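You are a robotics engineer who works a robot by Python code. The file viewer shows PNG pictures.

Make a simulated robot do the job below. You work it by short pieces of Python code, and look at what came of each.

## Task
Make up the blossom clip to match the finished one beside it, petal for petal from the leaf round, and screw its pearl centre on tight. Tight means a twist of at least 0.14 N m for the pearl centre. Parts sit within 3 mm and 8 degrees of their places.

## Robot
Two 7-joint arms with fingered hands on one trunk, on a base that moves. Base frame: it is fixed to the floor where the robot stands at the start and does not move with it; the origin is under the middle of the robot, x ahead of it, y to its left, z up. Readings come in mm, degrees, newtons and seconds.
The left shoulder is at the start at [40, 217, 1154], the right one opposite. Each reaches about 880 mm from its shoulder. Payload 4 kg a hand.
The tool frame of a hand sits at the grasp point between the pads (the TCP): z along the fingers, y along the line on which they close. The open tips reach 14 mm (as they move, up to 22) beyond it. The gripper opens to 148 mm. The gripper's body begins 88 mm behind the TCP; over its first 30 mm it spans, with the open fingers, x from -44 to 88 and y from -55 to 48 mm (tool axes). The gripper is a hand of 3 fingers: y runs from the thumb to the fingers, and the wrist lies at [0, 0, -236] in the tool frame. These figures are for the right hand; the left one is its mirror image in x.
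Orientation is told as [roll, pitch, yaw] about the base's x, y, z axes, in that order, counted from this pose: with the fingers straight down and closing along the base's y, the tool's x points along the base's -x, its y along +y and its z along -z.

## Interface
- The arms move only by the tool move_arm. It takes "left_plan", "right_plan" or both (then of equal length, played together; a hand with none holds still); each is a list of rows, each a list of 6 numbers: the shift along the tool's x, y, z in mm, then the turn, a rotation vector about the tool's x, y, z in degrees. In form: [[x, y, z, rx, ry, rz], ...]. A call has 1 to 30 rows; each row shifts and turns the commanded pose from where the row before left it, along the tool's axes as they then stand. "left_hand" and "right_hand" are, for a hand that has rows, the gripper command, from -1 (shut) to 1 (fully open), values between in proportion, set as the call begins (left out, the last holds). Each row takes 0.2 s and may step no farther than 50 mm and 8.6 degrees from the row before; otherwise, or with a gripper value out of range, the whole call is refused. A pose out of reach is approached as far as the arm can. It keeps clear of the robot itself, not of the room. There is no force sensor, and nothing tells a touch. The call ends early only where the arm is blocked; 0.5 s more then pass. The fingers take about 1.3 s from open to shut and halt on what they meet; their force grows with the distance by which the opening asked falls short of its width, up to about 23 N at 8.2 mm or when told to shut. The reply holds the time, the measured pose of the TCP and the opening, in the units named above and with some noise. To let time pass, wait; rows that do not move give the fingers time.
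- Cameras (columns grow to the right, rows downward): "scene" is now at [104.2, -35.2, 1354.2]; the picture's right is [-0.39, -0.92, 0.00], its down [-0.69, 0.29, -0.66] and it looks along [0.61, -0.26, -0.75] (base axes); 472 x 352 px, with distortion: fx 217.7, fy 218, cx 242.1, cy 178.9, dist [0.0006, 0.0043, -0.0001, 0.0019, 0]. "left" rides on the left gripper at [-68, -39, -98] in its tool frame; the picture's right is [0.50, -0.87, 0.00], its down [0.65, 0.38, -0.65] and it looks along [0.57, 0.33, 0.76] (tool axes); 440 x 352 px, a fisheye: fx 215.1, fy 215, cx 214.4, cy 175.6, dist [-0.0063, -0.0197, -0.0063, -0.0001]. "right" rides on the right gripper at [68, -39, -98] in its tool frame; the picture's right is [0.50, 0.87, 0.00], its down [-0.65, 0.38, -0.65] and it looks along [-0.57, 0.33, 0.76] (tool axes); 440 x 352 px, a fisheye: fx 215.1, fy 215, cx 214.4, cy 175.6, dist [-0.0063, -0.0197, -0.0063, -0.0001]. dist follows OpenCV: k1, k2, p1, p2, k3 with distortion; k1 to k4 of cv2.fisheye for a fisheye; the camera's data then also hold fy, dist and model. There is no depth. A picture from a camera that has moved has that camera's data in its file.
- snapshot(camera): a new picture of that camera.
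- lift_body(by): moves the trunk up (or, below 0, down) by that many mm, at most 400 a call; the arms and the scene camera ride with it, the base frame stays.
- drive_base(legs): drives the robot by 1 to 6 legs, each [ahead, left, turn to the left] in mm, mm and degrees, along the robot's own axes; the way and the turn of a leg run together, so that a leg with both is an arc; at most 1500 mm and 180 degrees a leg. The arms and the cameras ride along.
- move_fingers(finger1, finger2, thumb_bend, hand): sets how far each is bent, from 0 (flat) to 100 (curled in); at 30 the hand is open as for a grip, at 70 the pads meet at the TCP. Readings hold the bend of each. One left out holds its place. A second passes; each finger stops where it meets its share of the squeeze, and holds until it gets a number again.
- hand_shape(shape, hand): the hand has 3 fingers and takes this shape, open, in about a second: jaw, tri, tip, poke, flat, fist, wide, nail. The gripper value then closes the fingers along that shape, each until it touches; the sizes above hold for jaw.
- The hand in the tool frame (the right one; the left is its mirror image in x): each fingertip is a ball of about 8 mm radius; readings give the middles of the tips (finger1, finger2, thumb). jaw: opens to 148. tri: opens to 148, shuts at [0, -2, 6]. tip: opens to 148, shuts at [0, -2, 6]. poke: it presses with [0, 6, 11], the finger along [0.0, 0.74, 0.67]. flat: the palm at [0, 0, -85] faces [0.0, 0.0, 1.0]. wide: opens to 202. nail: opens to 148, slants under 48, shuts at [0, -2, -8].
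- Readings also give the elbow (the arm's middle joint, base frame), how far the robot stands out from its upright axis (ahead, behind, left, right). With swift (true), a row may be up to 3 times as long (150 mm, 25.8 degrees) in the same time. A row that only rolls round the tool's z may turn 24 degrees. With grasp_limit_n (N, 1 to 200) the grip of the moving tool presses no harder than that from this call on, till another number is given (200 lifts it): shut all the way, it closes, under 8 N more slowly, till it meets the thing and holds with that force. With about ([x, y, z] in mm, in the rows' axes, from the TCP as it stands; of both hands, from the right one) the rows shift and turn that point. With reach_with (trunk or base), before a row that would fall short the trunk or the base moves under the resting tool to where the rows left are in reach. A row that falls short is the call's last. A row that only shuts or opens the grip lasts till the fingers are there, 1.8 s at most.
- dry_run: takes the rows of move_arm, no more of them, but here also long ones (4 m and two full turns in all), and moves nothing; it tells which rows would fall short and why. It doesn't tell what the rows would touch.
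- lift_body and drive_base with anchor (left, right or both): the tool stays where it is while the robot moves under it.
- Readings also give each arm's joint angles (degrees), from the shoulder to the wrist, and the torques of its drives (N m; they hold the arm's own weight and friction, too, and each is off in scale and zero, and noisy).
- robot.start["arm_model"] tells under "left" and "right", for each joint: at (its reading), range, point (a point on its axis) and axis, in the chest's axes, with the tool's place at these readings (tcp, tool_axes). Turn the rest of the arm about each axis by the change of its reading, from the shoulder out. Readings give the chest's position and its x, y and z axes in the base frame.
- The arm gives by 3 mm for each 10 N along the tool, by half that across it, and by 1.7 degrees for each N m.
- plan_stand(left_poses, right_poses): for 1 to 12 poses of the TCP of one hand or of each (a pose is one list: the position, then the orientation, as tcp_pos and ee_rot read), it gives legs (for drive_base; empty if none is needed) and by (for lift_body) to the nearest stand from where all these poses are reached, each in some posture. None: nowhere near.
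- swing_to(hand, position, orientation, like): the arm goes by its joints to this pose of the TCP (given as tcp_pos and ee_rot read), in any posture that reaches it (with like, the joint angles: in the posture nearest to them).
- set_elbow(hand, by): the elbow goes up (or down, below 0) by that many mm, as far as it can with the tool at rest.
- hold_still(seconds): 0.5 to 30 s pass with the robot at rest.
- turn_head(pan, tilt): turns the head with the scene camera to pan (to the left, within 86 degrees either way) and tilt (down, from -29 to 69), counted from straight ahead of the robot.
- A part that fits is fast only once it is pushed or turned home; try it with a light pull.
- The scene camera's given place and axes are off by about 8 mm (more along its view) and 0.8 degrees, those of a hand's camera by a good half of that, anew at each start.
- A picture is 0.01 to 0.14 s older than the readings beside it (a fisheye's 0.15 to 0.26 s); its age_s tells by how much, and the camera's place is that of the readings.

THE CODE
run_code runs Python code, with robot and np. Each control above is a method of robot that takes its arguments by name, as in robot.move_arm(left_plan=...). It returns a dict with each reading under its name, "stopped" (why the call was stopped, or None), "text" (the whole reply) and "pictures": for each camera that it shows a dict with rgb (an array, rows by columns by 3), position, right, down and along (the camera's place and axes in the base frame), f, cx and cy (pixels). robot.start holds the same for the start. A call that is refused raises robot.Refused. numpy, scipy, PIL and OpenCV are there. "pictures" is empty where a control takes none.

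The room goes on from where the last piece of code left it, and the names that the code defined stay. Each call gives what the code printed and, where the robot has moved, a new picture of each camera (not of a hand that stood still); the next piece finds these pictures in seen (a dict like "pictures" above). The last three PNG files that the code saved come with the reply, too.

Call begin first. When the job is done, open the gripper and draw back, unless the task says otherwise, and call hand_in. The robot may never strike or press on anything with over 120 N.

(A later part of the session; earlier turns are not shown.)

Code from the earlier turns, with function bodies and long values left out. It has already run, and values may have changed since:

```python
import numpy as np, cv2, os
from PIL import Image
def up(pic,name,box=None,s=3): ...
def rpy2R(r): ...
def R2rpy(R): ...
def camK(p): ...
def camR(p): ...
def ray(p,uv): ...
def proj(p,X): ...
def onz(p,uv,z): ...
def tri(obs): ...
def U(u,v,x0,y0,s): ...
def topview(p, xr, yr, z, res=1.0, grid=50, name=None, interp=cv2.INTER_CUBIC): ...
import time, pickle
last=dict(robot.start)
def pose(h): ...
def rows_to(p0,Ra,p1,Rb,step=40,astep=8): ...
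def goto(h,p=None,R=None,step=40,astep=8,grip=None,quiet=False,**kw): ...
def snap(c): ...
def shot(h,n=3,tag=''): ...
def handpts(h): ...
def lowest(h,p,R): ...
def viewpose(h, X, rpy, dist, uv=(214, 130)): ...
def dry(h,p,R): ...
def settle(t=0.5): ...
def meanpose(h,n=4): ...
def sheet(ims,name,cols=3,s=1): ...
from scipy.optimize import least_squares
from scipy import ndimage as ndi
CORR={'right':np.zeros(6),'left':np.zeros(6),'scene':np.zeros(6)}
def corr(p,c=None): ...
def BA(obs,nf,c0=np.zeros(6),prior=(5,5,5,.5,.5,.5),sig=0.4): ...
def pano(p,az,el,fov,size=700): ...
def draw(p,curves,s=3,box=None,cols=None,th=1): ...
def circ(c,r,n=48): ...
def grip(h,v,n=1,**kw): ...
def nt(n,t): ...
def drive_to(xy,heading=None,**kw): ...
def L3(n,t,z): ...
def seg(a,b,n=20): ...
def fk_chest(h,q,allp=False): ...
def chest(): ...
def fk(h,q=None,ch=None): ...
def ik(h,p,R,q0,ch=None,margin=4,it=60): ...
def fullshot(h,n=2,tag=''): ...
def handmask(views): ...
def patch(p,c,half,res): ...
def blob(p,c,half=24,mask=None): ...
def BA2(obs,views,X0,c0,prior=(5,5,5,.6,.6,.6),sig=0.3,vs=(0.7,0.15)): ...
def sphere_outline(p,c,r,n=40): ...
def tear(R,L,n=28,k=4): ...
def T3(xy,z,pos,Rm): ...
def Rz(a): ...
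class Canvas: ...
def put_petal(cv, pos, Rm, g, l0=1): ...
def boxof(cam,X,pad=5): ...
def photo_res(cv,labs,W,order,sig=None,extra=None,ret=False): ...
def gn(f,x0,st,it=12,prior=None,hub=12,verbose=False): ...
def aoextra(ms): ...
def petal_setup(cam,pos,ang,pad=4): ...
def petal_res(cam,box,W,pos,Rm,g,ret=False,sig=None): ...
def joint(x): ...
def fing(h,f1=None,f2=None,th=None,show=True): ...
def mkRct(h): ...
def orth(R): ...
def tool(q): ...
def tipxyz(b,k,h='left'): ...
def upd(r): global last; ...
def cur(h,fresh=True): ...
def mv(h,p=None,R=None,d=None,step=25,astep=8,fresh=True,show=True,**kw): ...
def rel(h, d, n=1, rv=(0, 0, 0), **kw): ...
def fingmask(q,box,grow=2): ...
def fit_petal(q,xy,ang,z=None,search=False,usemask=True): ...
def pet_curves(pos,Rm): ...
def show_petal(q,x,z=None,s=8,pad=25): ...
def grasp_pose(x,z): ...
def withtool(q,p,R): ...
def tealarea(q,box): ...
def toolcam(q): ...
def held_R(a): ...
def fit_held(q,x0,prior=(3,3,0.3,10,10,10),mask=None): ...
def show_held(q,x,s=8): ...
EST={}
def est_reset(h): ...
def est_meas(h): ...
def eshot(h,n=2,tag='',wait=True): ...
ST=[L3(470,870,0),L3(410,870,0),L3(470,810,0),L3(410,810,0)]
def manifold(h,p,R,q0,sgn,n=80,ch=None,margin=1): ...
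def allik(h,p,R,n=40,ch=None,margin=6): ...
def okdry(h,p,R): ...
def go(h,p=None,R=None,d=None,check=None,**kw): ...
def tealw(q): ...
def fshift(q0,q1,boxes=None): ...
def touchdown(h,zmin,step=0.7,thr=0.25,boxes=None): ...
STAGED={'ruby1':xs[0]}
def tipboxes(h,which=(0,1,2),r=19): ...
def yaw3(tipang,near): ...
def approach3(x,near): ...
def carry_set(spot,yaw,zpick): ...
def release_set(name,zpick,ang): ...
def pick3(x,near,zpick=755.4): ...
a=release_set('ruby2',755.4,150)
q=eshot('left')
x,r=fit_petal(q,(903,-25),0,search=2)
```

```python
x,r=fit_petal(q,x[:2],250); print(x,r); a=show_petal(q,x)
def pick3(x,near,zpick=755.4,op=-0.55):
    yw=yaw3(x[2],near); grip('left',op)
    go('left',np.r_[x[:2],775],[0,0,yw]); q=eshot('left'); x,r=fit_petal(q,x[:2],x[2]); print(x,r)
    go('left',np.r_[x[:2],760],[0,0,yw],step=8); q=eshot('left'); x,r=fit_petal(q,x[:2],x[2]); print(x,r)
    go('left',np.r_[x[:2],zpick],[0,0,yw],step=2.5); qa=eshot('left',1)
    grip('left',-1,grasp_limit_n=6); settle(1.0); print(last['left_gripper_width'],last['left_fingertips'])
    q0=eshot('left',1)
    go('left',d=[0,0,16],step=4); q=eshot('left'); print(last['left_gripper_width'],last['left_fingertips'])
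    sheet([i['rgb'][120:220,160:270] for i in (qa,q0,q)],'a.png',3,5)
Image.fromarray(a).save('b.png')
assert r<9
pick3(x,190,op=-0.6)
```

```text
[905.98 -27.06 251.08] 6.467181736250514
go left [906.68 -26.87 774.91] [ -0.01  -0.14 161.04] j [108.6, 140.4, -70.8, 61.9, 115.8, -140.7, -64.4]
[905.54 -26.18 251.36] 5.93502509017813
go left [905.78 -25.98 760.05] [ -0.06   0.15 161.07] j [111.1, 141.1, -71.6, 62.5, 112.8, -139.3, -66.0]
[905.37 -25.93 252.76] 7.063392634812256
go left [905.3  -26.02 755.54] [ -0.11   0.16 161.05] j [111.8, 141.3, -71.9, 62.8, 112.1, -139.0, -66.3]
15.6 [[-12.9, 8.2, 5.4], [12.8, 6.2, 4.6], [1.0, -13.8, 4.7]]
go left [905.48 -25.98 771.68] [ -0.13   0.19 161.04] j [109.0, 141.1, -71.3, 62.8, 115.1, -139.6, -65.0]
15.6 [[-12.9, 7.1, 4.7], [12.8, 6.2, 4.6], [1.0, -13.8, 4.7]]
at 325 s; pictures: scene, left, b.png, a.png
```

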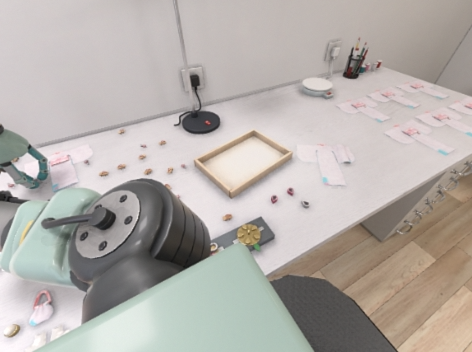

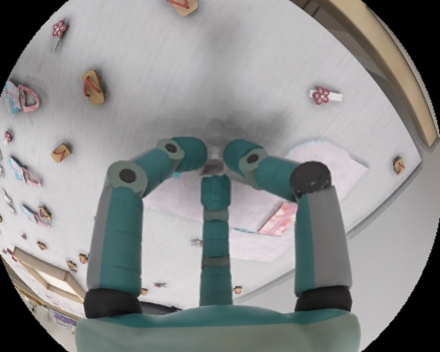

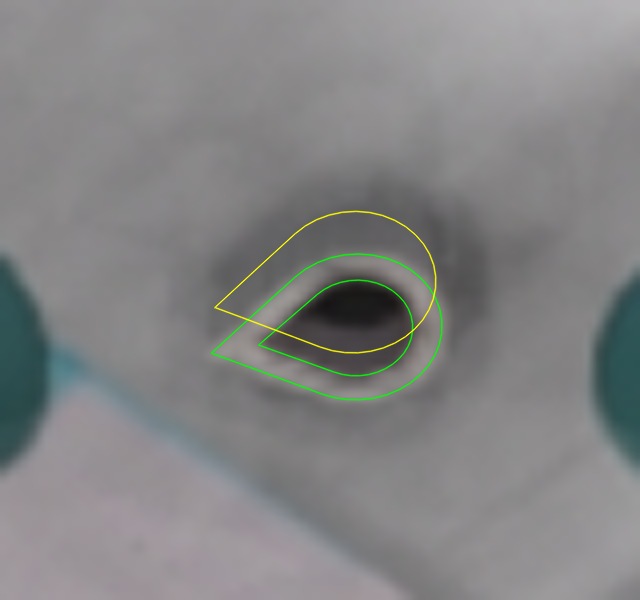

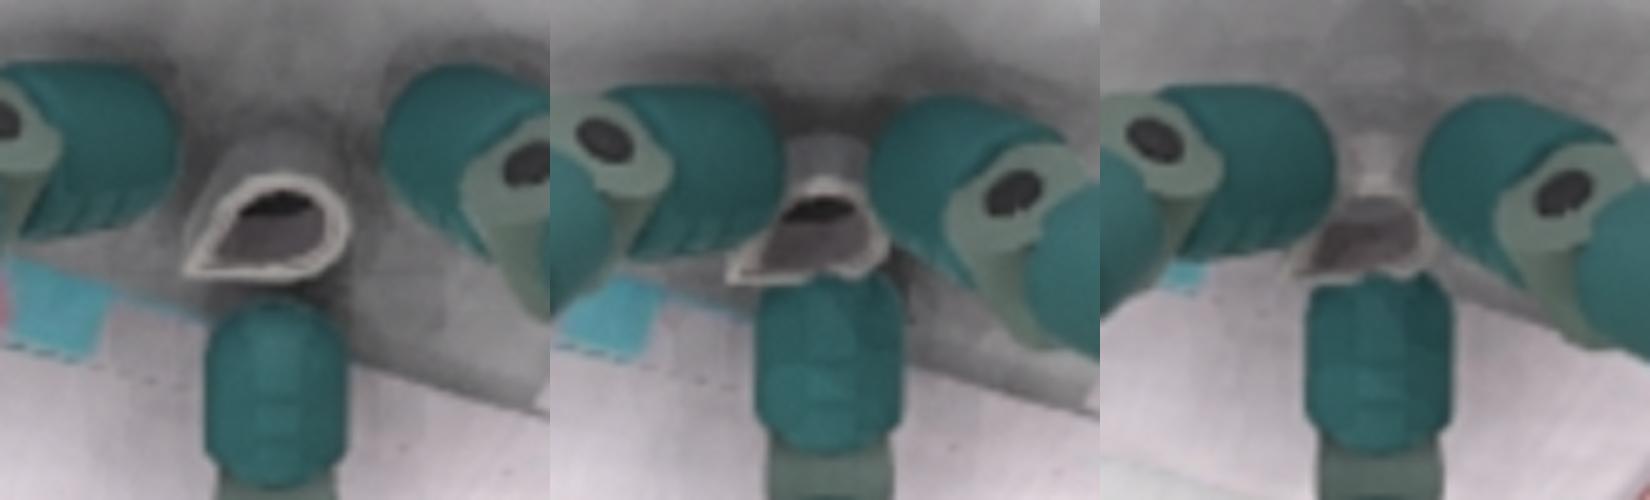

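```python
go('left',d=[0,0,45]); go('left',[920,-200,830],[0,0,170])
carry_set(ST[3],180,755.4)
a=release_set('white1',755.4,270)
go('left',d=[0,0,60]); 
Image.fromarray(a).save('a.png'); print(STAGED)
```

```text
go left [906.07 -26.59 816.49] [ -0.13   0.2  161.1 ] j [101.7, 140.3, -68.2, 62.1, 123.4, -143.0, -60.9]
go left [ 919.39 -199.79  830.39] [  0.06  -0.17 169.87] j [92.3, 137.0, -78.3, 88.9, 135.3, -129.9, -25.6]
go left [ 899.38 -199.98  814.83] [  0.11  -0.21 169.89] j [94.1, 140.2, -80.7, 94.5, 133.7, -128.0, -24.7]
go left [ 859.42 -399.97  850.06] [ -0.01   0.03 179.84] j [77.0, 125.3, -72.0, 115.2, 137.4, -114.0, 14.7]
every row is in reach
left fingertips at the last pose, as now bent (base frame): [[602.0, -675.0, 831.0], [628.0, -675.0, 831.0], [615.0, -654.0, 831.0]]
go left [ 614.77 -669.01  835.16] [  -0.02    0.11 -179.89] j [77.3, 66.1, -60.9, 136.4, 148.9, -134.2, 106.2]
go left [ 615.14 -667.14  772.59] [  -0.04    0.05 -179.89] j [63.0, 66.3, -57.4, 137.6, 134.5, -129.0, 100.5]
go left [ 614.85 -667.69  757.19] [  0.05  -0.28 179.92] j [59.1, 66.4, -56.4, 137.2, 130.4, -126.8, 97.6]
15.6 [815.6, -477.0, 940.1]
go left [ 615.14 -667.84  754.98] [  0.07  -0.35 179.94] j [58.7, 66.3, -56.4, 137.1, 129.8, -126.7, 97.4]
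go left [ 615.24 -667.81  779.66] [  0.09  -0.4  179.9 ] j [64.5, 66.8, -57.8, 137.3, 135.6, -128.4, 99.5]
(array([ 615.58, -668.82,  270.67]), np.float64(8.84424510129448))
go left [ 615.03 -667.3   839.78] [  0.08  -0.39 179.82] j [79.8, 66.9, -61.9, 136.1, 150.0, -133.2, 104.7]
{'ruby1': array([ 686.5 , -708.69,  177.7 ]), 'white2': array([ 632.48, -727.71,   29.02]), 'ruby2': array([ 674.55, -654.61,  146.46]), 'white1': array([ 615.58, -668.82,  270.67])}
at 342 s; pictures: scene, left, a.png
```

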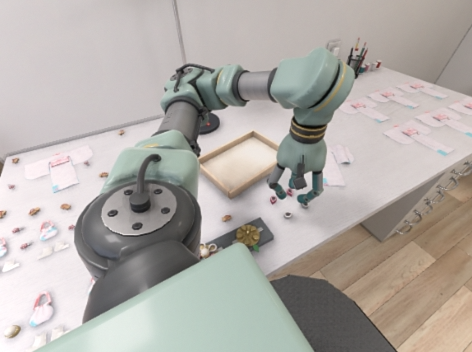

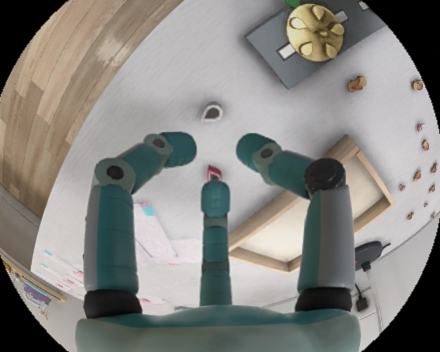

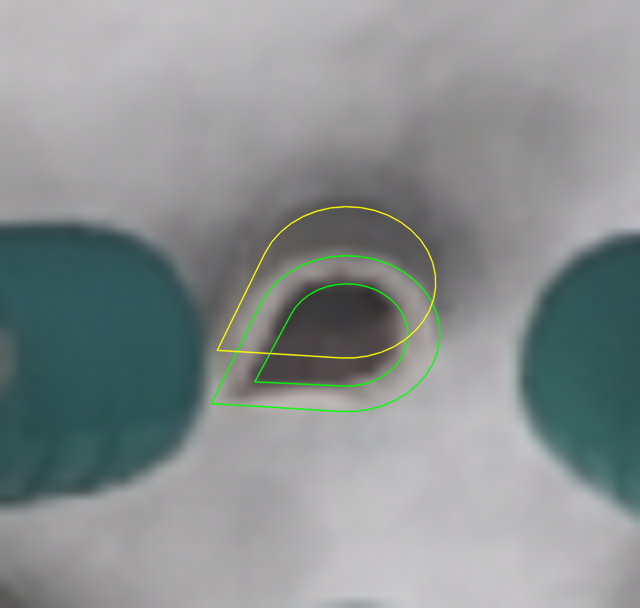

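```python
upd(robot.lift_body(by=140)); print(last['left_tcp_pos'],last['right_tcp_pos'],last['chest position'])
drive_to(nt(30,480)); drive_to(nt(30,660),14.0); drive_to(nt(65,660))
upd(robot.turn_head(pan=0,tilt=52))
est_reset('left'); est_reset('right'); print(last['left_tcp_pos'],last['left_ee_rot'],last['left_joint angles'],last['right_tcp_pos'],last['right_ee_rot'],last['stands out'])
```

```text
[615.7, -666.9, 978.7] [2.0, -891.4, 990.8] [242.2, -422.6, 1145.5]
base 155.1 -449.1 -76.0 n,t 26.95895185047022 474.3627672099952
base 210.1 -623.4 14.3 n,t 32.42249443540881 657.0527770693811
base 240.1 -622.3 14.6 n,t 61.58854251303202 664.1627446877162
[490.3, -247.0, 979.7] [0.1, -0.4, -89.9] [81.1, 66.8, -62.3, 135.8, 151.3, -133.8, 105.1] [718.1, -859.8, 989.8] [-0.3, 0.2, 14.0] [484.0, 276.0, 612.0, 612.0]
at 356 s; pictures: scene, right, left
```

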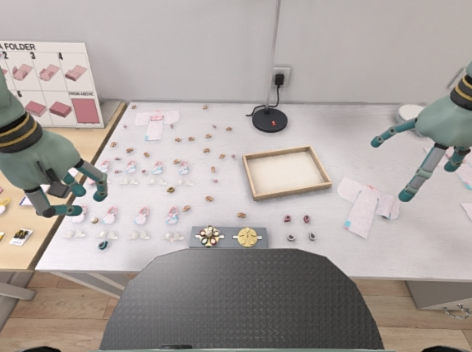

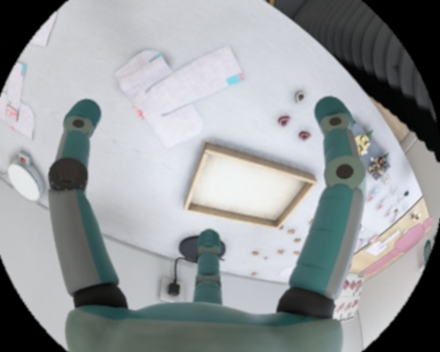

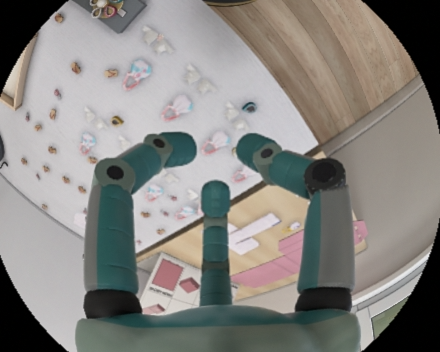

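```python
go('left',[580,-380,1020],[0,0,-120])
try:
    r=upd(robot.swing_to(hand='left',position=[600,-420,1020],orientation=[0,0,14],like=[100,45,-90,110,-120,115,-60]))
except robot.Refused as e: print(e)
est_reset('left'); print(last['left_tcp_pos'],last['left_ee_rot'],last['left_joint angles'],last['left_elbow'])
go('left',[581,-551,850],[0,0,14])
for yw in (-80,-5,67,140,190): print(yw,okdry('left',np.array([581,-551,780.]),rpy2R([0,0,yw]))[1][:150])
```

```text
go left [ 579.19 -382.3  1020.72] [  -0.03    0.17 -119.93] j [96.5, 37.7, -74.5, 124.0, 151.7, -129.7, 91.5]
[600.2, -420.2, 1019.6] [0.0, 0.0, 14.0] [102.5, 31.4, -83.3, 119.3, -114.3, 118.4, -40.9] [496.2, -161.7, 1220.3]
go left [ 579.64 -550.44  850.03] [ 0.08  0.09 14.04] j [82.3, 11.4, -93.3, 119.9, -134.1, 109.0, -16.5]
-80 every row is in reach
left fingertips at the last pose, as now bent (base frame): [[595.0, -568.0, 775.0], [589.0, -529.0, 775.0], [559.0, -555.0, 776
-5 every row is in reach
left fingertips at the last pose, as now bent (base frame): [[601.0, -542.0, 775.0], [562.0, -538.0, 775.0], [579.0, -574.0, 776
67 every row is in reach
left fingertips at the last pose, as now bent (base frame): [[579.0, -529.0, 774.0], [563.0, -565.0, 774.0], [603.0, -560.0, 776
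140 every row is in reach
left fingertips at the last pose, as now bent (base frame): [[560.0, -547.0, 774.0], [590.0, -572.0, 774.0], [596.0, -533.0, 775
190 every row is in reach
left fingertips at the last pose, as now bent (base frame): [[565.0, -565.0, 774.0], [603.0, -559.0, 774.0], [578.0, -528.0, 775
at 368 s; pictures: scene, left
```

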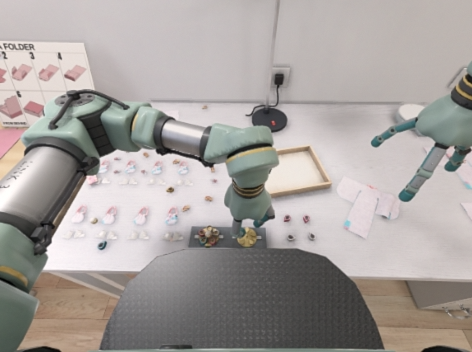

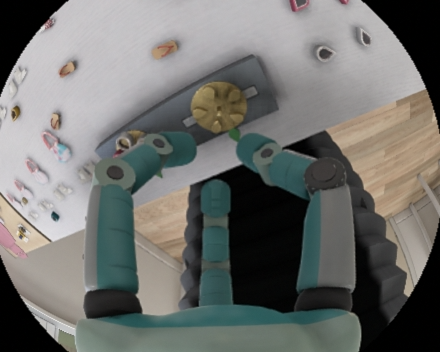

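```python
grip('left',0.35,grasp_limit_n=200)
VB=[]
for rpy,d,z in [((0,0,14),(0,0),800),((0,0,-30),(0,0),800),((0,0,-76),(0,0),800),((0,0,-120),(0,0),800),((0,0,-50),(25,20),850),((0,0,67),(0,0),800),((0,0,105),(0,0),800),((0,0,140),(0,0),800),((0,0,185),(0,0),800),((0,0,120),(-20,20),850)]:
    R=rpy2R(rpy); p=np.array([581+d[0],-551+d[1],z])
    try: go('left',p,R)
    except RuntimeError as e: print(e); continue
    VB.append(eshot('left',3,'base'))
sheet([topview(corr(q),(545,617),(-587,-515),760,0.16,10) for q in VB],'a.png',4)
sheet([q['rgb'][80:200,150:280] for q in VB],'b.png',4,3.5)
```

```text
go left [ 581.12 -550.94  800.33] [-0.   -0.03 14.02] j [77.5, 11.3, -97.8, 117.1, -138.7, 104.7, -16.1]
go left [ 580.25 -550.98  799.45] [ -0.04   0.12 -30.16] j [83.8, 10.0, -104.7, 117.1, -131.2, 94.5, -53.9]
go left [ 582.1  -550.75  800.25] [  0.2   -0.07 -76.03] j [88.7, 8.2, -111.5, 116.9, -126.5, 84.6, -93.8]
go left [ 580.46 -551.32  799.58] [  -0.01    0.   -119.99] j [94.4, 5.6, -118.0, 116.9, -120.3, 74.8, -132.8]
go left [ 607.12 -530.94  850.77] [ -0.15   0.1  -49.92] j [91.4, 12.6, -105.5, 115.3, -122.0, 90.2, -77.6]
go left [ 580.98 -550.89  798.53] [-0.12 -0.07 66.91] j [70.4, 11.8, -92.9, 116.4, -147.7, 112.9, 30.1]
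go left [ 580.21 -550.43  800.71] [  0.08  -0.1  104.99] j [69.7, 11.9, -91.8, 116.3, -148.5, 114.5, 66.9]
go left [ 580.87 -551.28  800.18] [  0.14  -0.1  140.02] j [70.6, 11.8, -92.5, 116.2, -146.9, 112.9, 103.0]
go left [ 580.27 -550.99  799.66] [  -0.08    0.06 -175.02] j [67.5, 11.8, -89.5, 116.3, -152.0, 118.2, 144.1]
go left [ 560.75 -531.1   850.58] [  0.05   0.06 119.89] j [82.3, 14.8, -95.4, 125.1, -134.6, 106.9, 92.4]
at 393 s; pictures: scene, left, a.png, b.png
```

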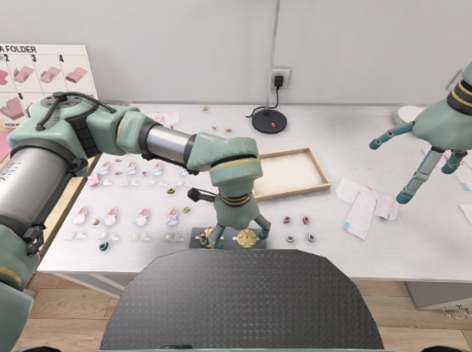

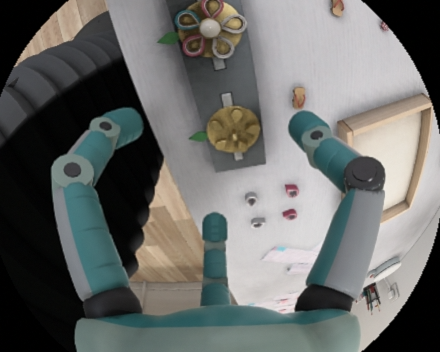

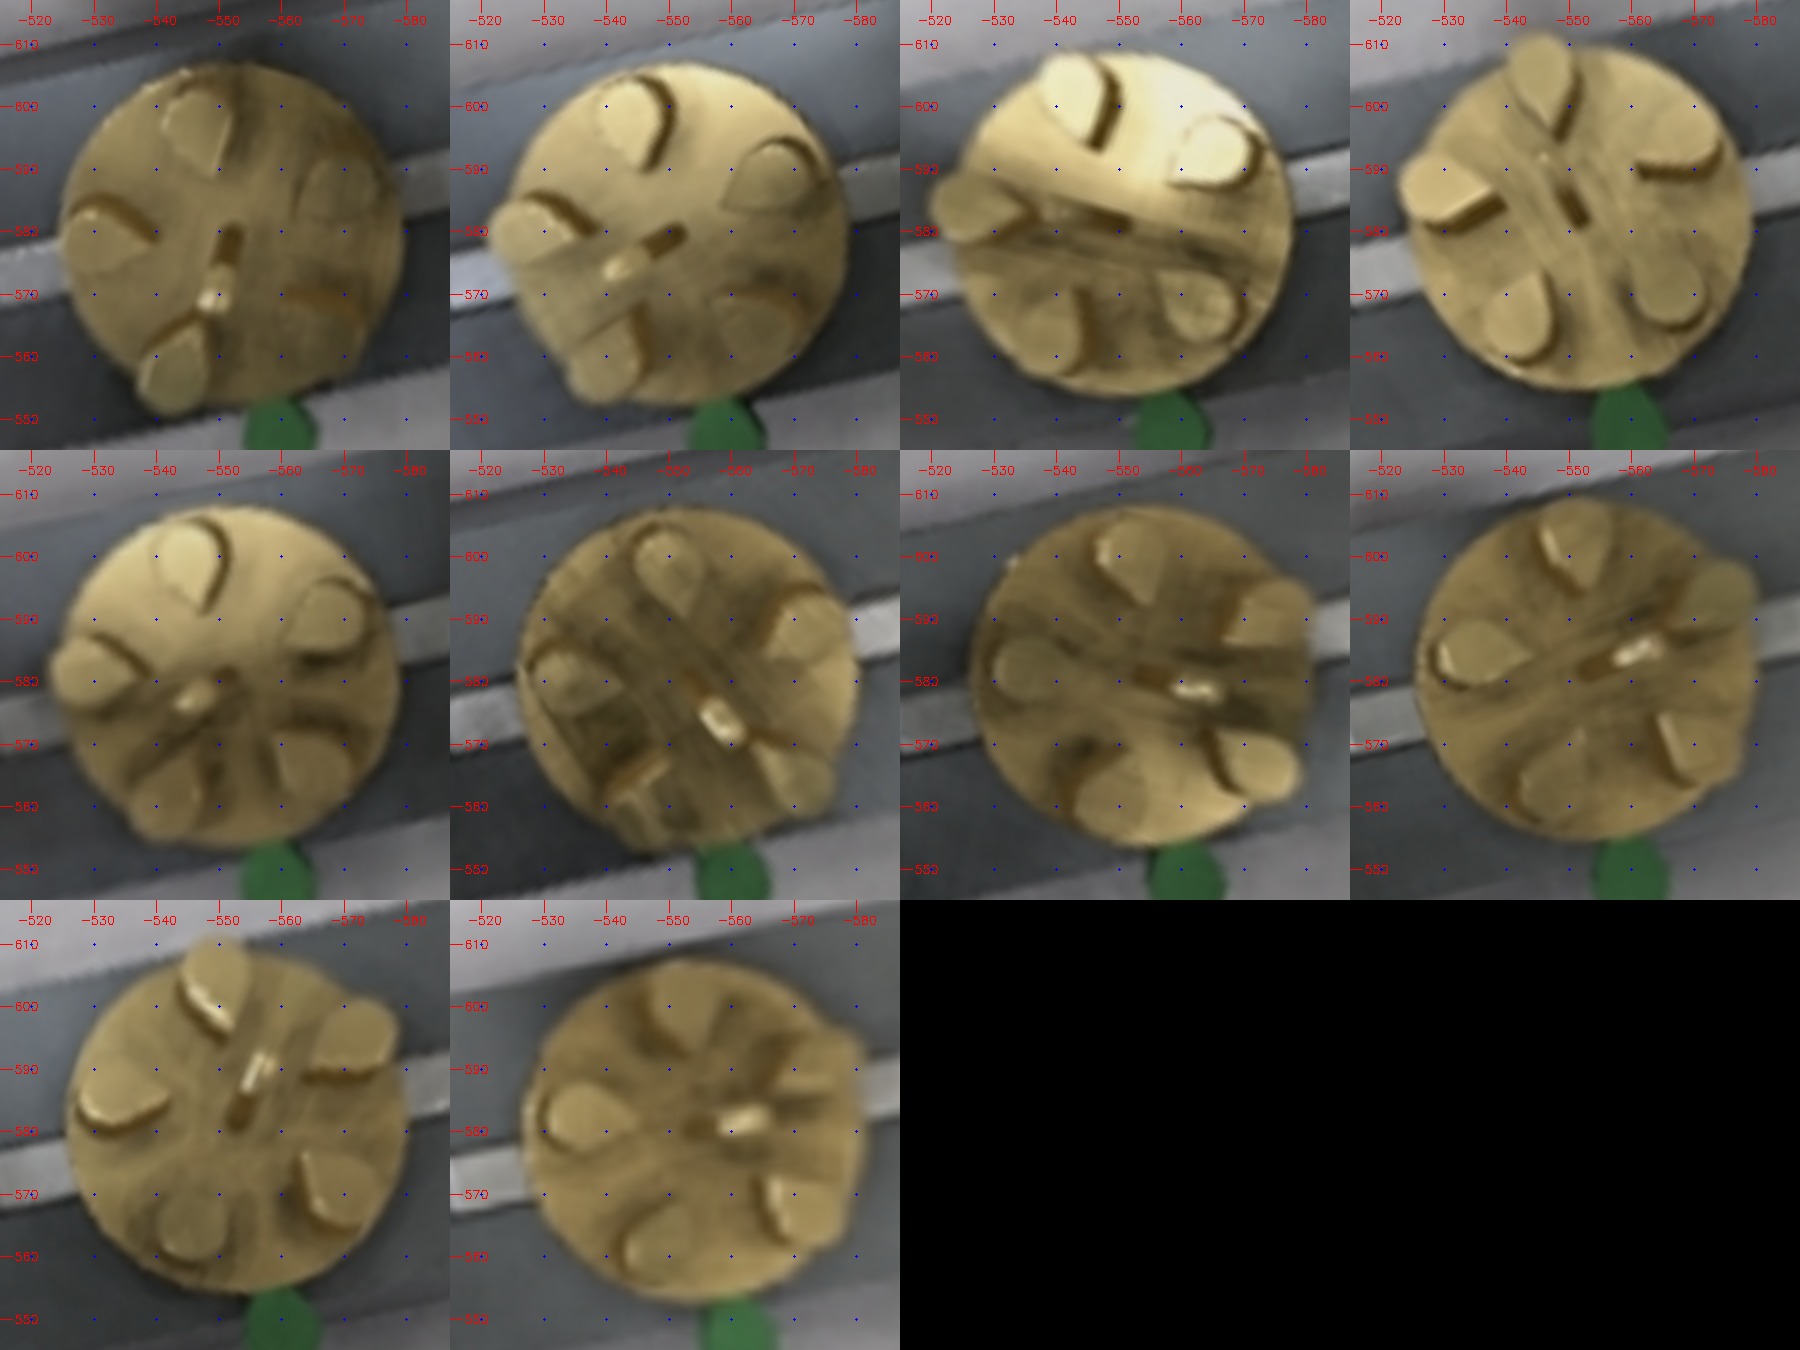

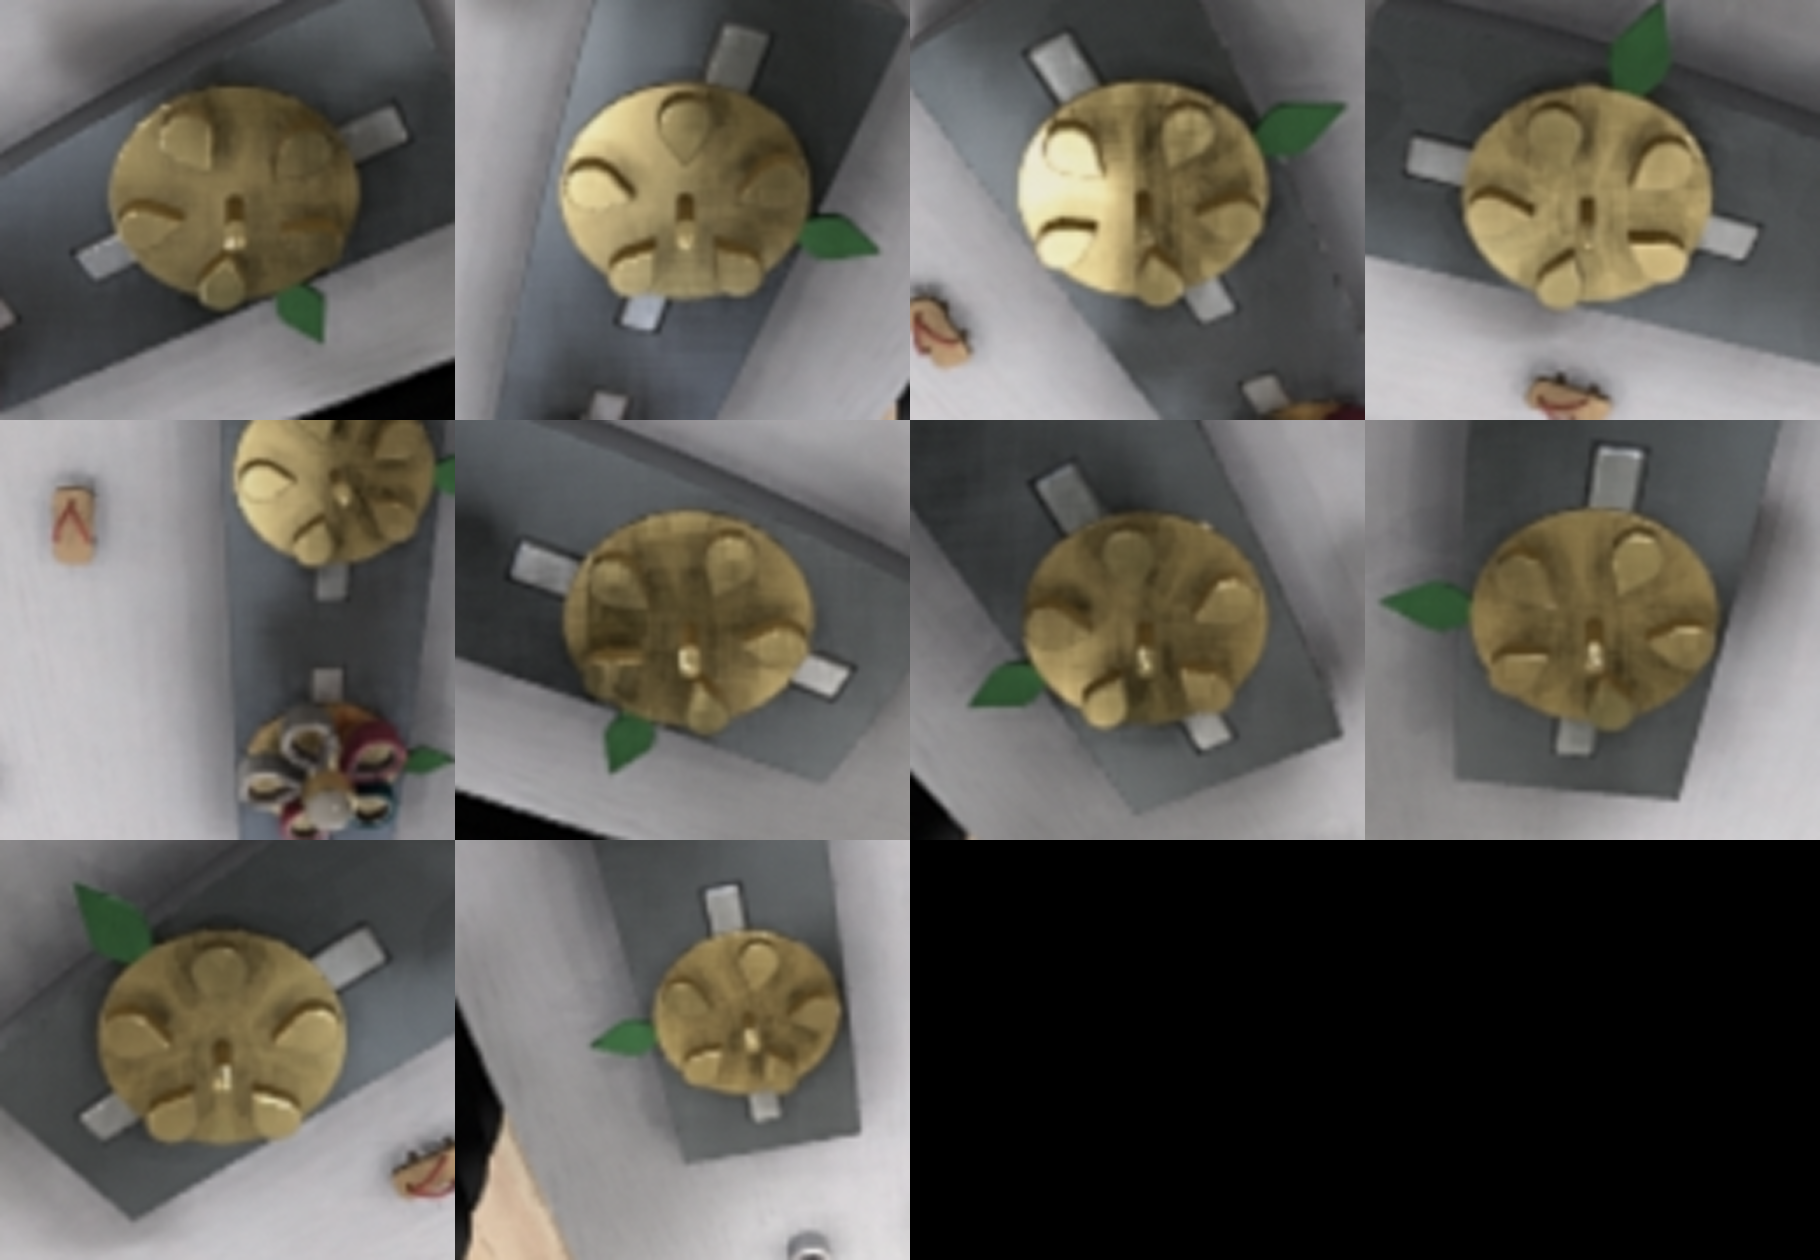

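```python
M=dict(cx=581.3,cy=-552.2,th=13.5,zd=761.,td=2.,Rd=27.,bl=40.,bw=5.,zb=758.,lt=48.5,lw=0.42,zl=759.,
       px=569.,py=-501.,pth=13.5,pl=104.,pw=30.,zp=757.5,zt=742.5)
BG=dict(Rc=20.,Rb=5.2,Lb=9.5,hb=6.,a0=0.,hp=17.,rp=1.8)
def boss_pose(M,k):
    a=M['th']+BG['a0']+72*k
    return np.array([M['cx']+BG['Rc']*np.cos(np.radians(a)),M['cy']+BG['Rc']*np.sin(np.radians(a)),M['zd']]),a+180
def base_edges(M,campos):
    # returns points, outward normals, channel id ; the inside is higher in the channel
    P=[];N=[];Cn=[];G=[]
    def add(p,n,c,g): P.append(p);N.append(np.broadcast_to(n,p.shape));Cn.extend([c]*len(p));G.extend([g]*len(p))
    Rm=Rz(M['th']); c=np.array([M['cx'],M['cy'],0])
    t=np.radians(np.arange(0,360,4.)); n=np.c_[np.cos(t),np.sin(t),0*t]@Rm.T
    p=c+M['Rd']*n; near=((campos-p)*n).sum(1)>0; p[:,2]=np.where(near,M['zd']-M['td'],M['zd']); add(p,n,0,0)
    for s in (1,-1):
        u=np.linspace(30.5,M['bl']-1.8,5)
        for e in (1,-1): add(np.c_[0*u+e*M['bw'],s*u,0*u+M['zb']]@Rm.T+c,Rm@[e,0,0],1,1)
        u=np.linspace(-3,3,6); add(np.c_[u,0*u+s*M['bl'],0*u+M['zb']]@Rm.T+c,Rm@[0,s,0],1,1)
        u=np.linspace(2.5,9,6); nn=np.array([-M['lw'],s,0]); nn=nn/np.linalg.norm(nn)
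        add(np.c_[-M['lt']+u,s*M['lw']*u,0*u+M['zl']]@Rm.T+c,Rm@nn,2,2)
    Rp=Rz(M['pth']); pc_=np.array([M['px'],M['py'],0])
    for s in (1,-1):
        for loc,nl in [(np.c_[np.full(30,s*M['pw']),np.linspace(-M['pl']+3,20,30),np.zeros(30)],[s,0,0])]+([(np.c_[np.linspace(-M['pw']+3,M['pw']-3,14),np.full(14,-M['pl']),np.zeros(14)],[0,-1,0])] if s==1 else []):
            p=loc@Rp.T+pc_; n=Rp@np.array(nl,float); p[:,2]=M['zp']
            far=(campos-p[len(p)//2])@n<0
            add(p,n,3 if far else -1,3)
    return np.concatenate(P),np.concatenate(N),np.array(Cn),np.array(G)
CH=np.array([[1,0,-1],[1/3,1/3,1/3],[-1,1,0],[-1/3,-1/3,-1/3]])
def occl_mask(c,M,extra=(),placed=(),grow=2):
    m=np.zeros(c['rgb'].shape[:2],np.uint8)
    def hull(X): cv2.fillConvexPoly(m,np.round(cv2.convexHull(proj(c,X).astype(np.float32))[:,0]).astype(np.int32),1)
    for k in range(5):
        p,a=boss_pose(M,k); o=tear(BG['Rb'],BG['Lb']) if k not in placed else tear(8.6,15); hh=BG['hb'] if k not in placed else 13
        hull(np.r_[T3(o,0,p,Rz(a)),T3(o,hh,p,Rz(a))])
    for X in extra: hull(X)
    im=c['rgb'].astype(float); f=(im[...,1]>im[...,0]*1.25+3)&(im[...,1]<im[...,2]*1.25)&(im[...,1]>im[...,2]*0.93)
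    m|=ndi.binary_dilation(ndi.binary_opening(f,iterations=2),iterations=2).astype(np.uint8)
    return ndi.binary_dilation(m,iterations=grow)
def measure_edges(c,P,N,Cn,G,occ,rng=3,M_=None):
    uv=proj(c,P); Tn=np.cross([0,0,1],N); t=proj(c,P+0.3*Tn)-uv; t/=np.linalg.norm(t,axis=1)[:,None]
    n=np.c_[-t[:,1],t[:,0]]; n*=np.sign(((proj(c,P+0.3*N)-uv)*n).sum(1))[:,None]
    s=np.arange(-rng-1,rng+1.01,0.25); im=c['rgb'].astype(np.float32); prof=0
    for o in (-0.8,0,0.8):
        g=(uv[:,None]+s[None,:,None]*n[:,None]+o*t[:,None]).astype(np.float32)
        prof=prof+cv2.remap(im,g[...,0],g[...,1],cv2.INTER_CUBIC)/3
    pr=(prof*CH[Cn][:,None,:]).sum(-1); d=-ndi.gaussian_filter1d(pr,1.6,axis=1,order=1)/0.25
    k=np.argmax(d[:,4:-4],1)+4; i=np.arange(len(P)); a,b,e=d[i,k-1],d[i,k],d[i,k+1]
    off=s[k]+0.25*np.clip(0.5*(a-e)/np.minimum(a-2*b+e,-1e-6),-1,1)
    H_,W_=occ.shape; ins=(uv[:,0]>6)&(uv[:,0]<W_-6)&(uv[:,1]>6)&(uv[:,1]<H_-6)&(np.hypot(uv[:,0]-214,uv[:,1]-176)<215)
    ok=ins&(Cn>=0)&(b>7)&(np.abs(off)<rng-0.1)&~occ[np.clip(uv[:,1],0,H_-1).astype(int),np.clip(uv[:,0],0,W_-1).astype(int)]
    return uv+off[:,None]*n,n,ok
def clip_occ(c,M):
    # pad edges hidden by the discs, leaves and the finished flower
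    m=np.zeros(c['rgb'].shape[:2],np.uint8); Rm=Rz(M['th']); cc=np.array([M['cx'],M['cy'],0]); c2=cc+Rm@[0,104,0]
    for X in [np.r_[circ(cc+[0,0,M['zd']],28),circ(cc+[0,0,M['zd']-3],28)],np.r_[circ(c2+[0,0,M['zd']],31),circ(c2+[0,0,M['zd']+14],31),circ(c2+[0,0,M['zd']+36],11)]]+[np.array([[-27,7,0],[-27,-7,0],[-49,0,0],[-38,7,0],[-38,-7,0]])@Rm.T+k+[0,0,M['zl']] for k in (cc,c2)]:
        cv2.fillConvexPoly(m,np.round(cv2.convexHull(proj(c,X).astype(np.float32))[:,0]).astype(np.int32),1)
    return ndi.binary_dilation(m,iterations=2)
def measure_base(c,M,rng=3,**kw):
    P,N,Cn,G=base_edges(M,c['position']); occ=occl_mask(c,M,**kw)
    m,n,ok=measure_edges(c,P,N,Cn,G,occ,rng)
    o2=clip_occ(c,M); uv=np.clip(proj(c,P),0,[439,351]).astype(int); ok&=~((G==3)&o2[uv[:,1],uv[:,0]])
    return m,n,ok,G
def base_BA(views,M,free,c0,D0=None,rngs=(5,3,2),vs=(0.4,0.08),cprior=None):
    nv=len(views); D=np.zeros((nv,6)) if D0 is None else D0.copy(); M=dict(M); c=c0.copy(); nf=len(free)
    cprior=cprior or (c0.copy(),np.array([2,2,2,.4,.4,.4]))
    for rng in rngs:
        cams=[corr(corr(q,c),d) for q,d in zip(views,D)]; ms=[measure_base(cc,M,rng) for cc in cams]
        def f(x):
            Mx={**M,**dict(zip(free,x[:nf]))}; r=[]
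            for k,q in enumerate(views):
                cc=corr(corr(q,x[nf:nf+6]),x[nf+6+6*k:nf+12+6*k]); P=base_edges(Mx,cams[k]['position'])[0]; m,n,ok,G=ms[k]
                r.append(((proj(cc,P[ok])-m[ok])*n[ok]).sum(1)/0.3)
            return np.r_[np.concatenate(r),(x[nf:nf+6]-cprior[0])/cprior[1],(x[nf+6:].reshape(-1,6)/np.repeat(vs,3)).ravel()]
        s=least_squares(f,np.r_[[M[k] for k in free],c,D.ravel()],loss='soft_l1',max_nfev=25,x_scale='jac')
        M.update(dict(zip(free,s.x[:nf]))); c=s.x[nf:nf+6]; D=s.x[nf+6:].reshape(-1,6); r=s.fun[:-6-6*nv]*0.3
        print(rng,len(r),'med',np.median(np.abs(r)),'rms',np.sqrt((r**2).mean()))
    sd=np.sqrt(np.diag(np.linalg.inv(s.jac.T@s.jac)))
    print({k:(round(M[k],2),round(e,2)) for k,e in zip(free,sd)}); print(c,sd[nf:nf+6])
    return M,c,D
def base_curves(M,bosses=True):
    cs=[circ([M['cx'],M['cy'],M['zd']],M['Rd'])]; cl=lambda a:np.r_[a,a[:1]]
    if bosses:
        for k in range(5):
            p,a=boss_pose(M,k); cs.append(cl(T3(tear(BG['Rb'],BG['Lb']),BG['hb'],p,Rz(a))))
        cs.append(circ([M['cx'],M['cy'],M['zd']+BG['hp']],BG['rp']))
    return cs
def show_base(c,M,s=5,box=None,**kw):
    P,N,Cn,G=base_edges(M,c['position']); m,n,ok,G=measure_base(c,M,2,**kw)
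    if box is None: box=boxof(c,circ([M['cx'],M['cy'],M['zd']],50),0)
    return draw(c,base_curves(M)+[p for p in P[ok]],s,box,cols=[(255,0,0)]*7+[(0,255,255)]*1000)
free=[k for k in M if k not in ('zt',)]
t=time.time(); M1,c1,D1=base_BA(VB,M,free,CORR['left'].copy()); print(time.time()-t); print(D1)
sheet([show_base(corr(corr(q,c1),d),M1,4) for q,d in zip(VB[:6],D1)],'a.png',3)
```

```text
5 1482 med 0.12018120429938922 rms 0.225383726030612
3 1505 med 0.1174828118931938 rms 0.19704631846524215
2 1479 med 0.12094015971419214 rms 0.19589727682316366
{'cx': (np.float64(580.91), np.float64(0.18)), 'cy': (np.float64(-552.37), np.float64(0.17)), 'th': (np.float64(12.76), np.float64(0.36)), 'zd': (np.float64(760.46), np.float64(2.35)), 'td': (np.float64(0.35), np.float64(0.15)), 'Rd': (np.float64(27.21), np.float64(0.21)), 'bl': (np.float64(39.86), np.float64(0.3)), 'bw': (np.float64(4.41), np.float64(0.04)), 'zb': (np.float64(758.42), np.float64(2.36)), 'lt': (np.float64(48.26), np.float64(0.41)), 'lw': (np.float64(0.49), np.float64(0.01)), 'zl': (np.float64(759.64), np.float64(2.36)), 'px': (np.float64(561.74), np.float64(2.87)), 'py': (np.float64(-466.86), np.float64(12.52)), 'pth': (np.float64(12.66), np.float64(0.36)), 'pl': (np.float64(141.3), np.float64(12.87)), 'pw': (np.float64(30.37), np.float64(0.23)), 'zp': (np.float64(757.35), np.float64(2.36))}
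[-1.8  -1.83 -6.65 -0.12  0.54  0.05] [0.56 1.43 1.61 0.08 0.24 0.27]
28.627031087875366
[[-0.06 -0.17  0.21  0.01  0.07 -0.07]
 [-0.35 -0.49  0.01  0.01 -0.02 -0.  ]
 [-0.09 -0.88 -0.   -0.03 -0.04  0.02]
 [ 0.22 -0.11  0.04  0.02 -0.02  0.02]
 [ 0.2   0.09  0.27  0.01 -0.    0.03]
 [ 0.01  0.44 -0.01 -0.01 -0.03  0.02]
 [-0.2   0.19 -0.02  0.07 -0.01  0.01]
 [-0.4   0.32 -0.23 -0.06 -0.02 -0.02]
 [ 0.15  0.36  0.05 -0.02  0.04 -0.12]
 [ 0.67 -0.17 -0.39  0.    0.07  0.06]]
at 393 s; pictures: a.png
```

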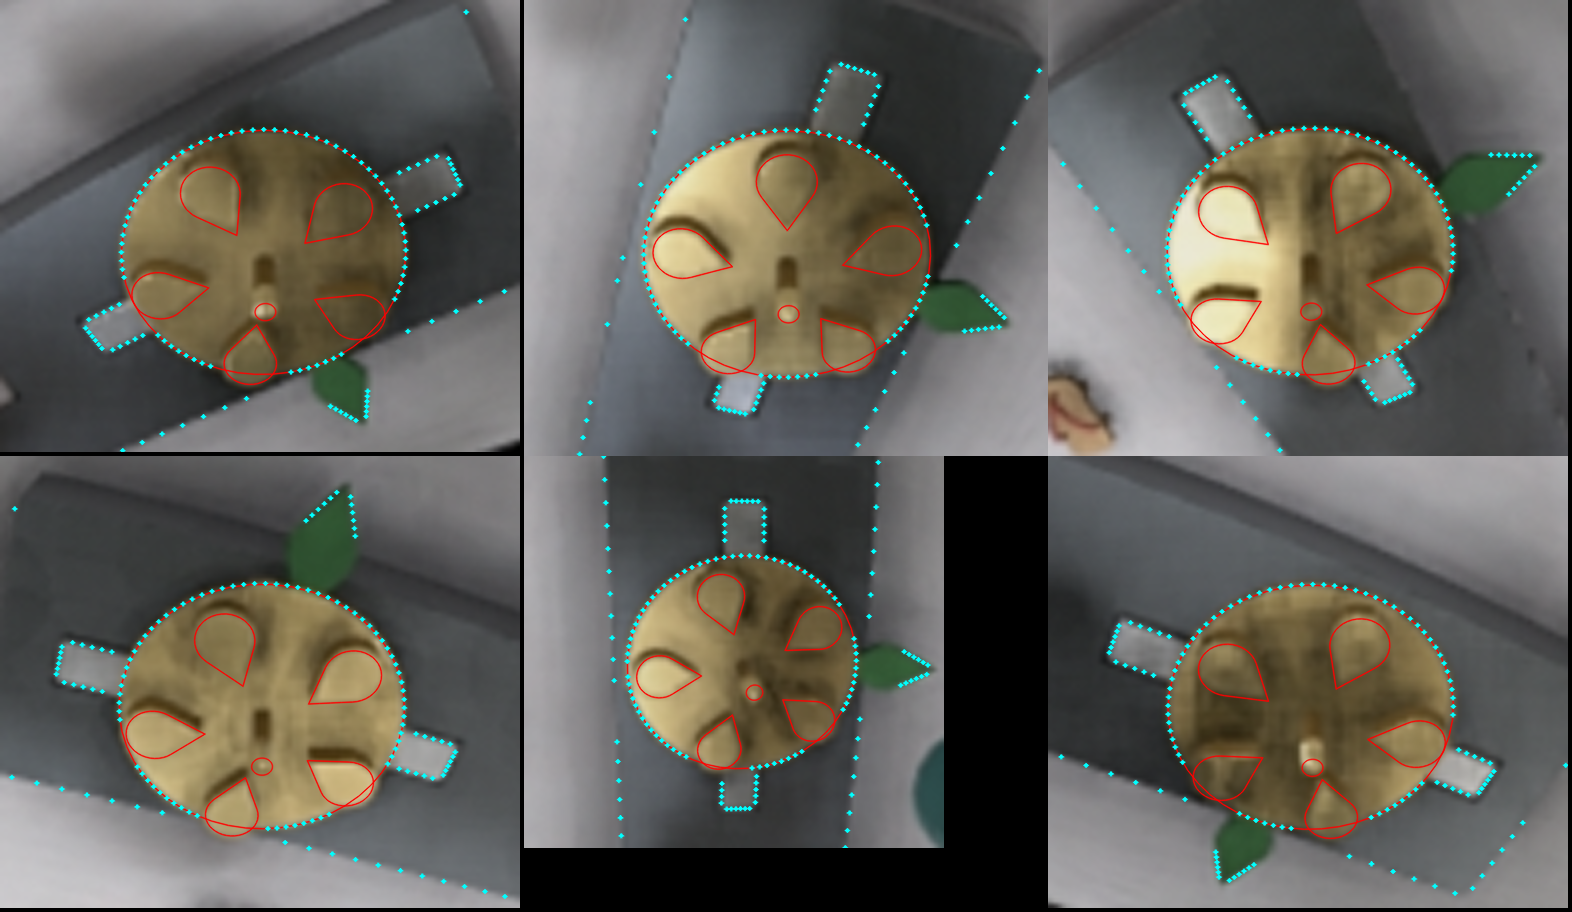

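```python
M=dict(M1); CORR['left']=c1.copy()
v=Rz(M['pth'])@[0,-35.6,0]; M['px']+=v[0]; M['py']+=v[1]; M['pl']-=35.6
CB=[corr(corr(q,c1),d) for q,d in zip(VB,D1)]
def boss_items(c):
    its=[]
    for k in range(5):
        p,a=boss_pose(M,k); o=tear(BG['Rb'],BG['Lb']); X=np.r_[T3(o,0,p,Rz(a)),T3(o,BG['hb'],p,Rz(a))]
        b=boxof(c,X,6); cv=Canvas(c,b); cv.put(1,X,True); W=ndi.binary_dilation(cv.masks([1],.5)[0]>.3,iterations=3)
        its.append((c,k,b,W))
    return its
its=sum([boss_items(c) for i,c in enumerate(CB) if i not in (4,9)],[])
def boss_res(it,g,ret=False):
    c,k,b,W=it; a=M['th']+g['a0']+72*k
    p=np.array([M['cx']+g.get('ox',0)+g['Rc']*np.cos(np.radians(a)),M['cy']+g.get('oy',0)+g['Rc']*np.sin(np.radians(a)),M['zd']]); o=tear(g['Rb'],g['Lb']); ot=tear(g['Rb']-g['ch'],g['Lb']-g['ch']*1.8)
    cv=Canvas(c,b); cv.put(1,circ([M['cx'],M['cy'],M['zd']],M['Rd']))
    cv.put(2,np.r_[T3(o,g['z0'],p,Rz(a+180)),T3(ot,g['hb'],p,Rz(a+180))],True); cv.put(3,T3(ot,g['hb'],p,Rz(a+180)))
    return photo_res(cv,[0,1,2,3],W,[1,2,1,1],ret=ret)
ks=['Rc','Rb','Lb','hb','a0','z0','ch','ox','oy']
xb,r,sd=gn(lambda x:np.concatenate([boss_res(i,dict(zip(ks,x))) for i in its]),[20,5.2,9.5,6,0,0,0,0,0],[.15,.15,.3,.3,.5,.3,.15,.15,.15],it=8,hub=8)
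print(dict(zip(ks,xb.round(2))),r,sd)
def clipview(c,z,half=32,res=0.1,ctr=None,rot=0):
    g=np.arange(half,-half,-res); X,Y=np.meshgrid(g,g,indexing='ij')
    P=np.stack([X,Y,0*X],-1)@Rz(M['th']+rot).T+([M['cx'],M['cy'],z] if ctr is None else np.r_[ctr,z])
    uv=proj(c,P).astype(np.float32); return cv2.remap(c['rgb'].astype(np.float32),uv[...,0],uv[...,1],cv2.INTER_CUBIC)
ims=[]
for h in (0,3,5,6,7,9):
    acc=0
    for i,c in enumerate(CB):
        if i in (4,9): continue
        for k in range(5):
            im=np.log(clipview(c,M['zd']+h,29,0.125,rot=72*k).mean(-1)+10); gy,gx=np.gradient(cv2.GaussianBlur(im,(0,0),1)); acc=acc+np.hypot(gx,gy)
    ims.append(np.repeat(np.clip(acc/40*255/0.03,0,255).astype(np.uint8)[...,None],3,2))
sheet(ims,'a.png',3)
```

```text
{'Rc': np.float64(20.47), 'Rb': np.float64(5.27), 'Lb': np.float64(9.31), 'hb': np.float64(5.64), 'a0': np.float64(0.07), 'z0': np.float64(0.76), 'ch': np.float64(-0.04), 'ox': np.float64(-0.01), 'oy': np.float64(0.11)} 6.949502209259273 [0.01 0.02 0.03 0.02 0.02 0.04 0.02 0.01 0.01]
at 393 s; pictures: a.png
```

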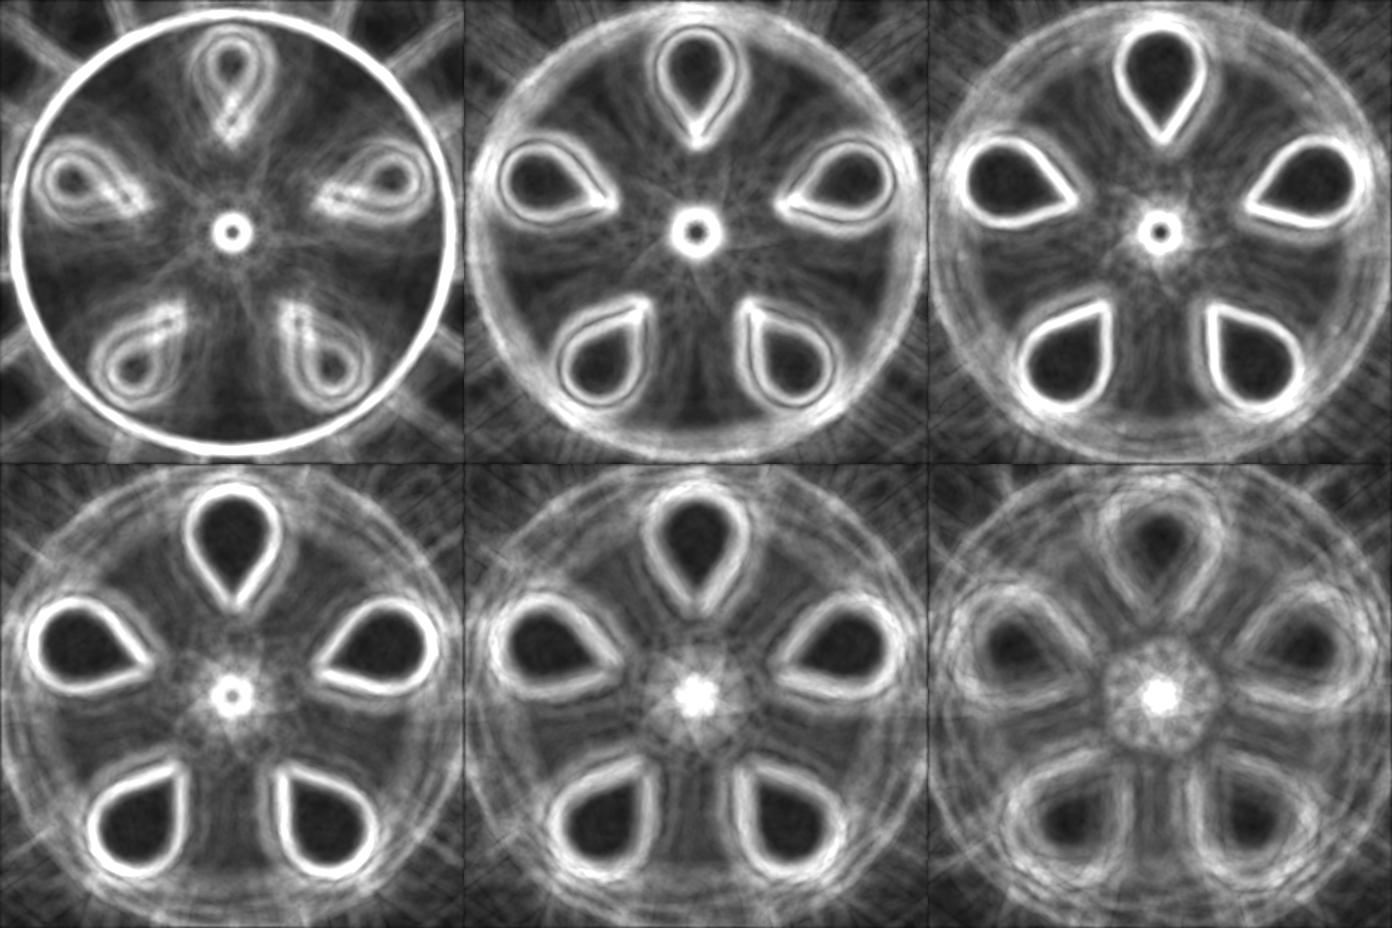

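```python
BG.update(Rc=20.47,Rb=5.25,Lb=9.3,hb=5.6,a0=0.)
C2=np.array([M['cx'],M['cy'],0])+Rz(M['th'])@[0,104,0]
VF=[]
for rpy,d,z in [((0,0,140),(0,0),812),((0,0,67),(0,0),812),((0,0,0),(0,0),812),((0,0,-70),(0,0),812),((0,0,-120),(0,0),812),((0,0,-120),(50,20),795),((0,0,30),(-50,0),795)]:
    R=rpy2R(rpy); p=np.array([C2[0]+d[0],C2[1]+d[1],z])
    if z<810:
        # low, oblique views: shift the camera back from the clip
        az=np.radians(rpy[2]-30); p=np.array([C2[0]+75*np.cos(az),C2[1]+75*np.sin(az),830])
    try: go('left',p,R)
    except RuntimeError as e: print(e); continue
    VF.append(eshot('left',3,'fin'))
ims=[]
for q in VF:
    c=corr(q); uv=proj(c,C2+[0,0,772]).astype(int); ims.append(q['rgb'][uv[1]-50:uv[1]+50,uv[0]-55:uv[0]+55])
sheet(ims,'a.png',4,4.3)
```

```text
go left [ 558.69 -449.94  811.81] [ -0.12  -0.02 139.95] j [76.4, 28.8, -96.4, 128.0, -141.2, 105.7, 102.6]
go left [ 558.14 -451.9   811.97] [-0.08  0.06 67.16] j [86.8, 26.4, -109.0, 128.0, -132.1, 90.2, 40.3]
go left [ 558.07 -450.58  811.28] [ 0.02 -0.04  0.01] j [96.3, 22.4, -120.9, 127.9, -125.1, 75.6, -18.3]
go left [ 557.98 -450.32  813.46] [  0.17  -0.13 -70.07] j [104.7, 17.0, -131.5, 128.3, -119.6, 61.2, -80.3]
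go left [ 558.36 -451.56  811.01] [  -0.12   -0.06 -119.92] j [105.0, 16.9, -131.1, 128.2, -118.5, 61.6, -130.7]
go left [ 492.91 -488.16  829.58] [  -0.09    0.02 -119.78] j [104.4, 11.2, -126.3, 140.5, -126.6, 68.4, -113.0]
go left [ 632.98 -451.96  829.62] [ 0.01  0.04 29.82] j [88.9, 24.0, -104.4, 113.3, -124.3, 91.6, -11.5]
at 412 s; pictures: scene, left, a.png
```

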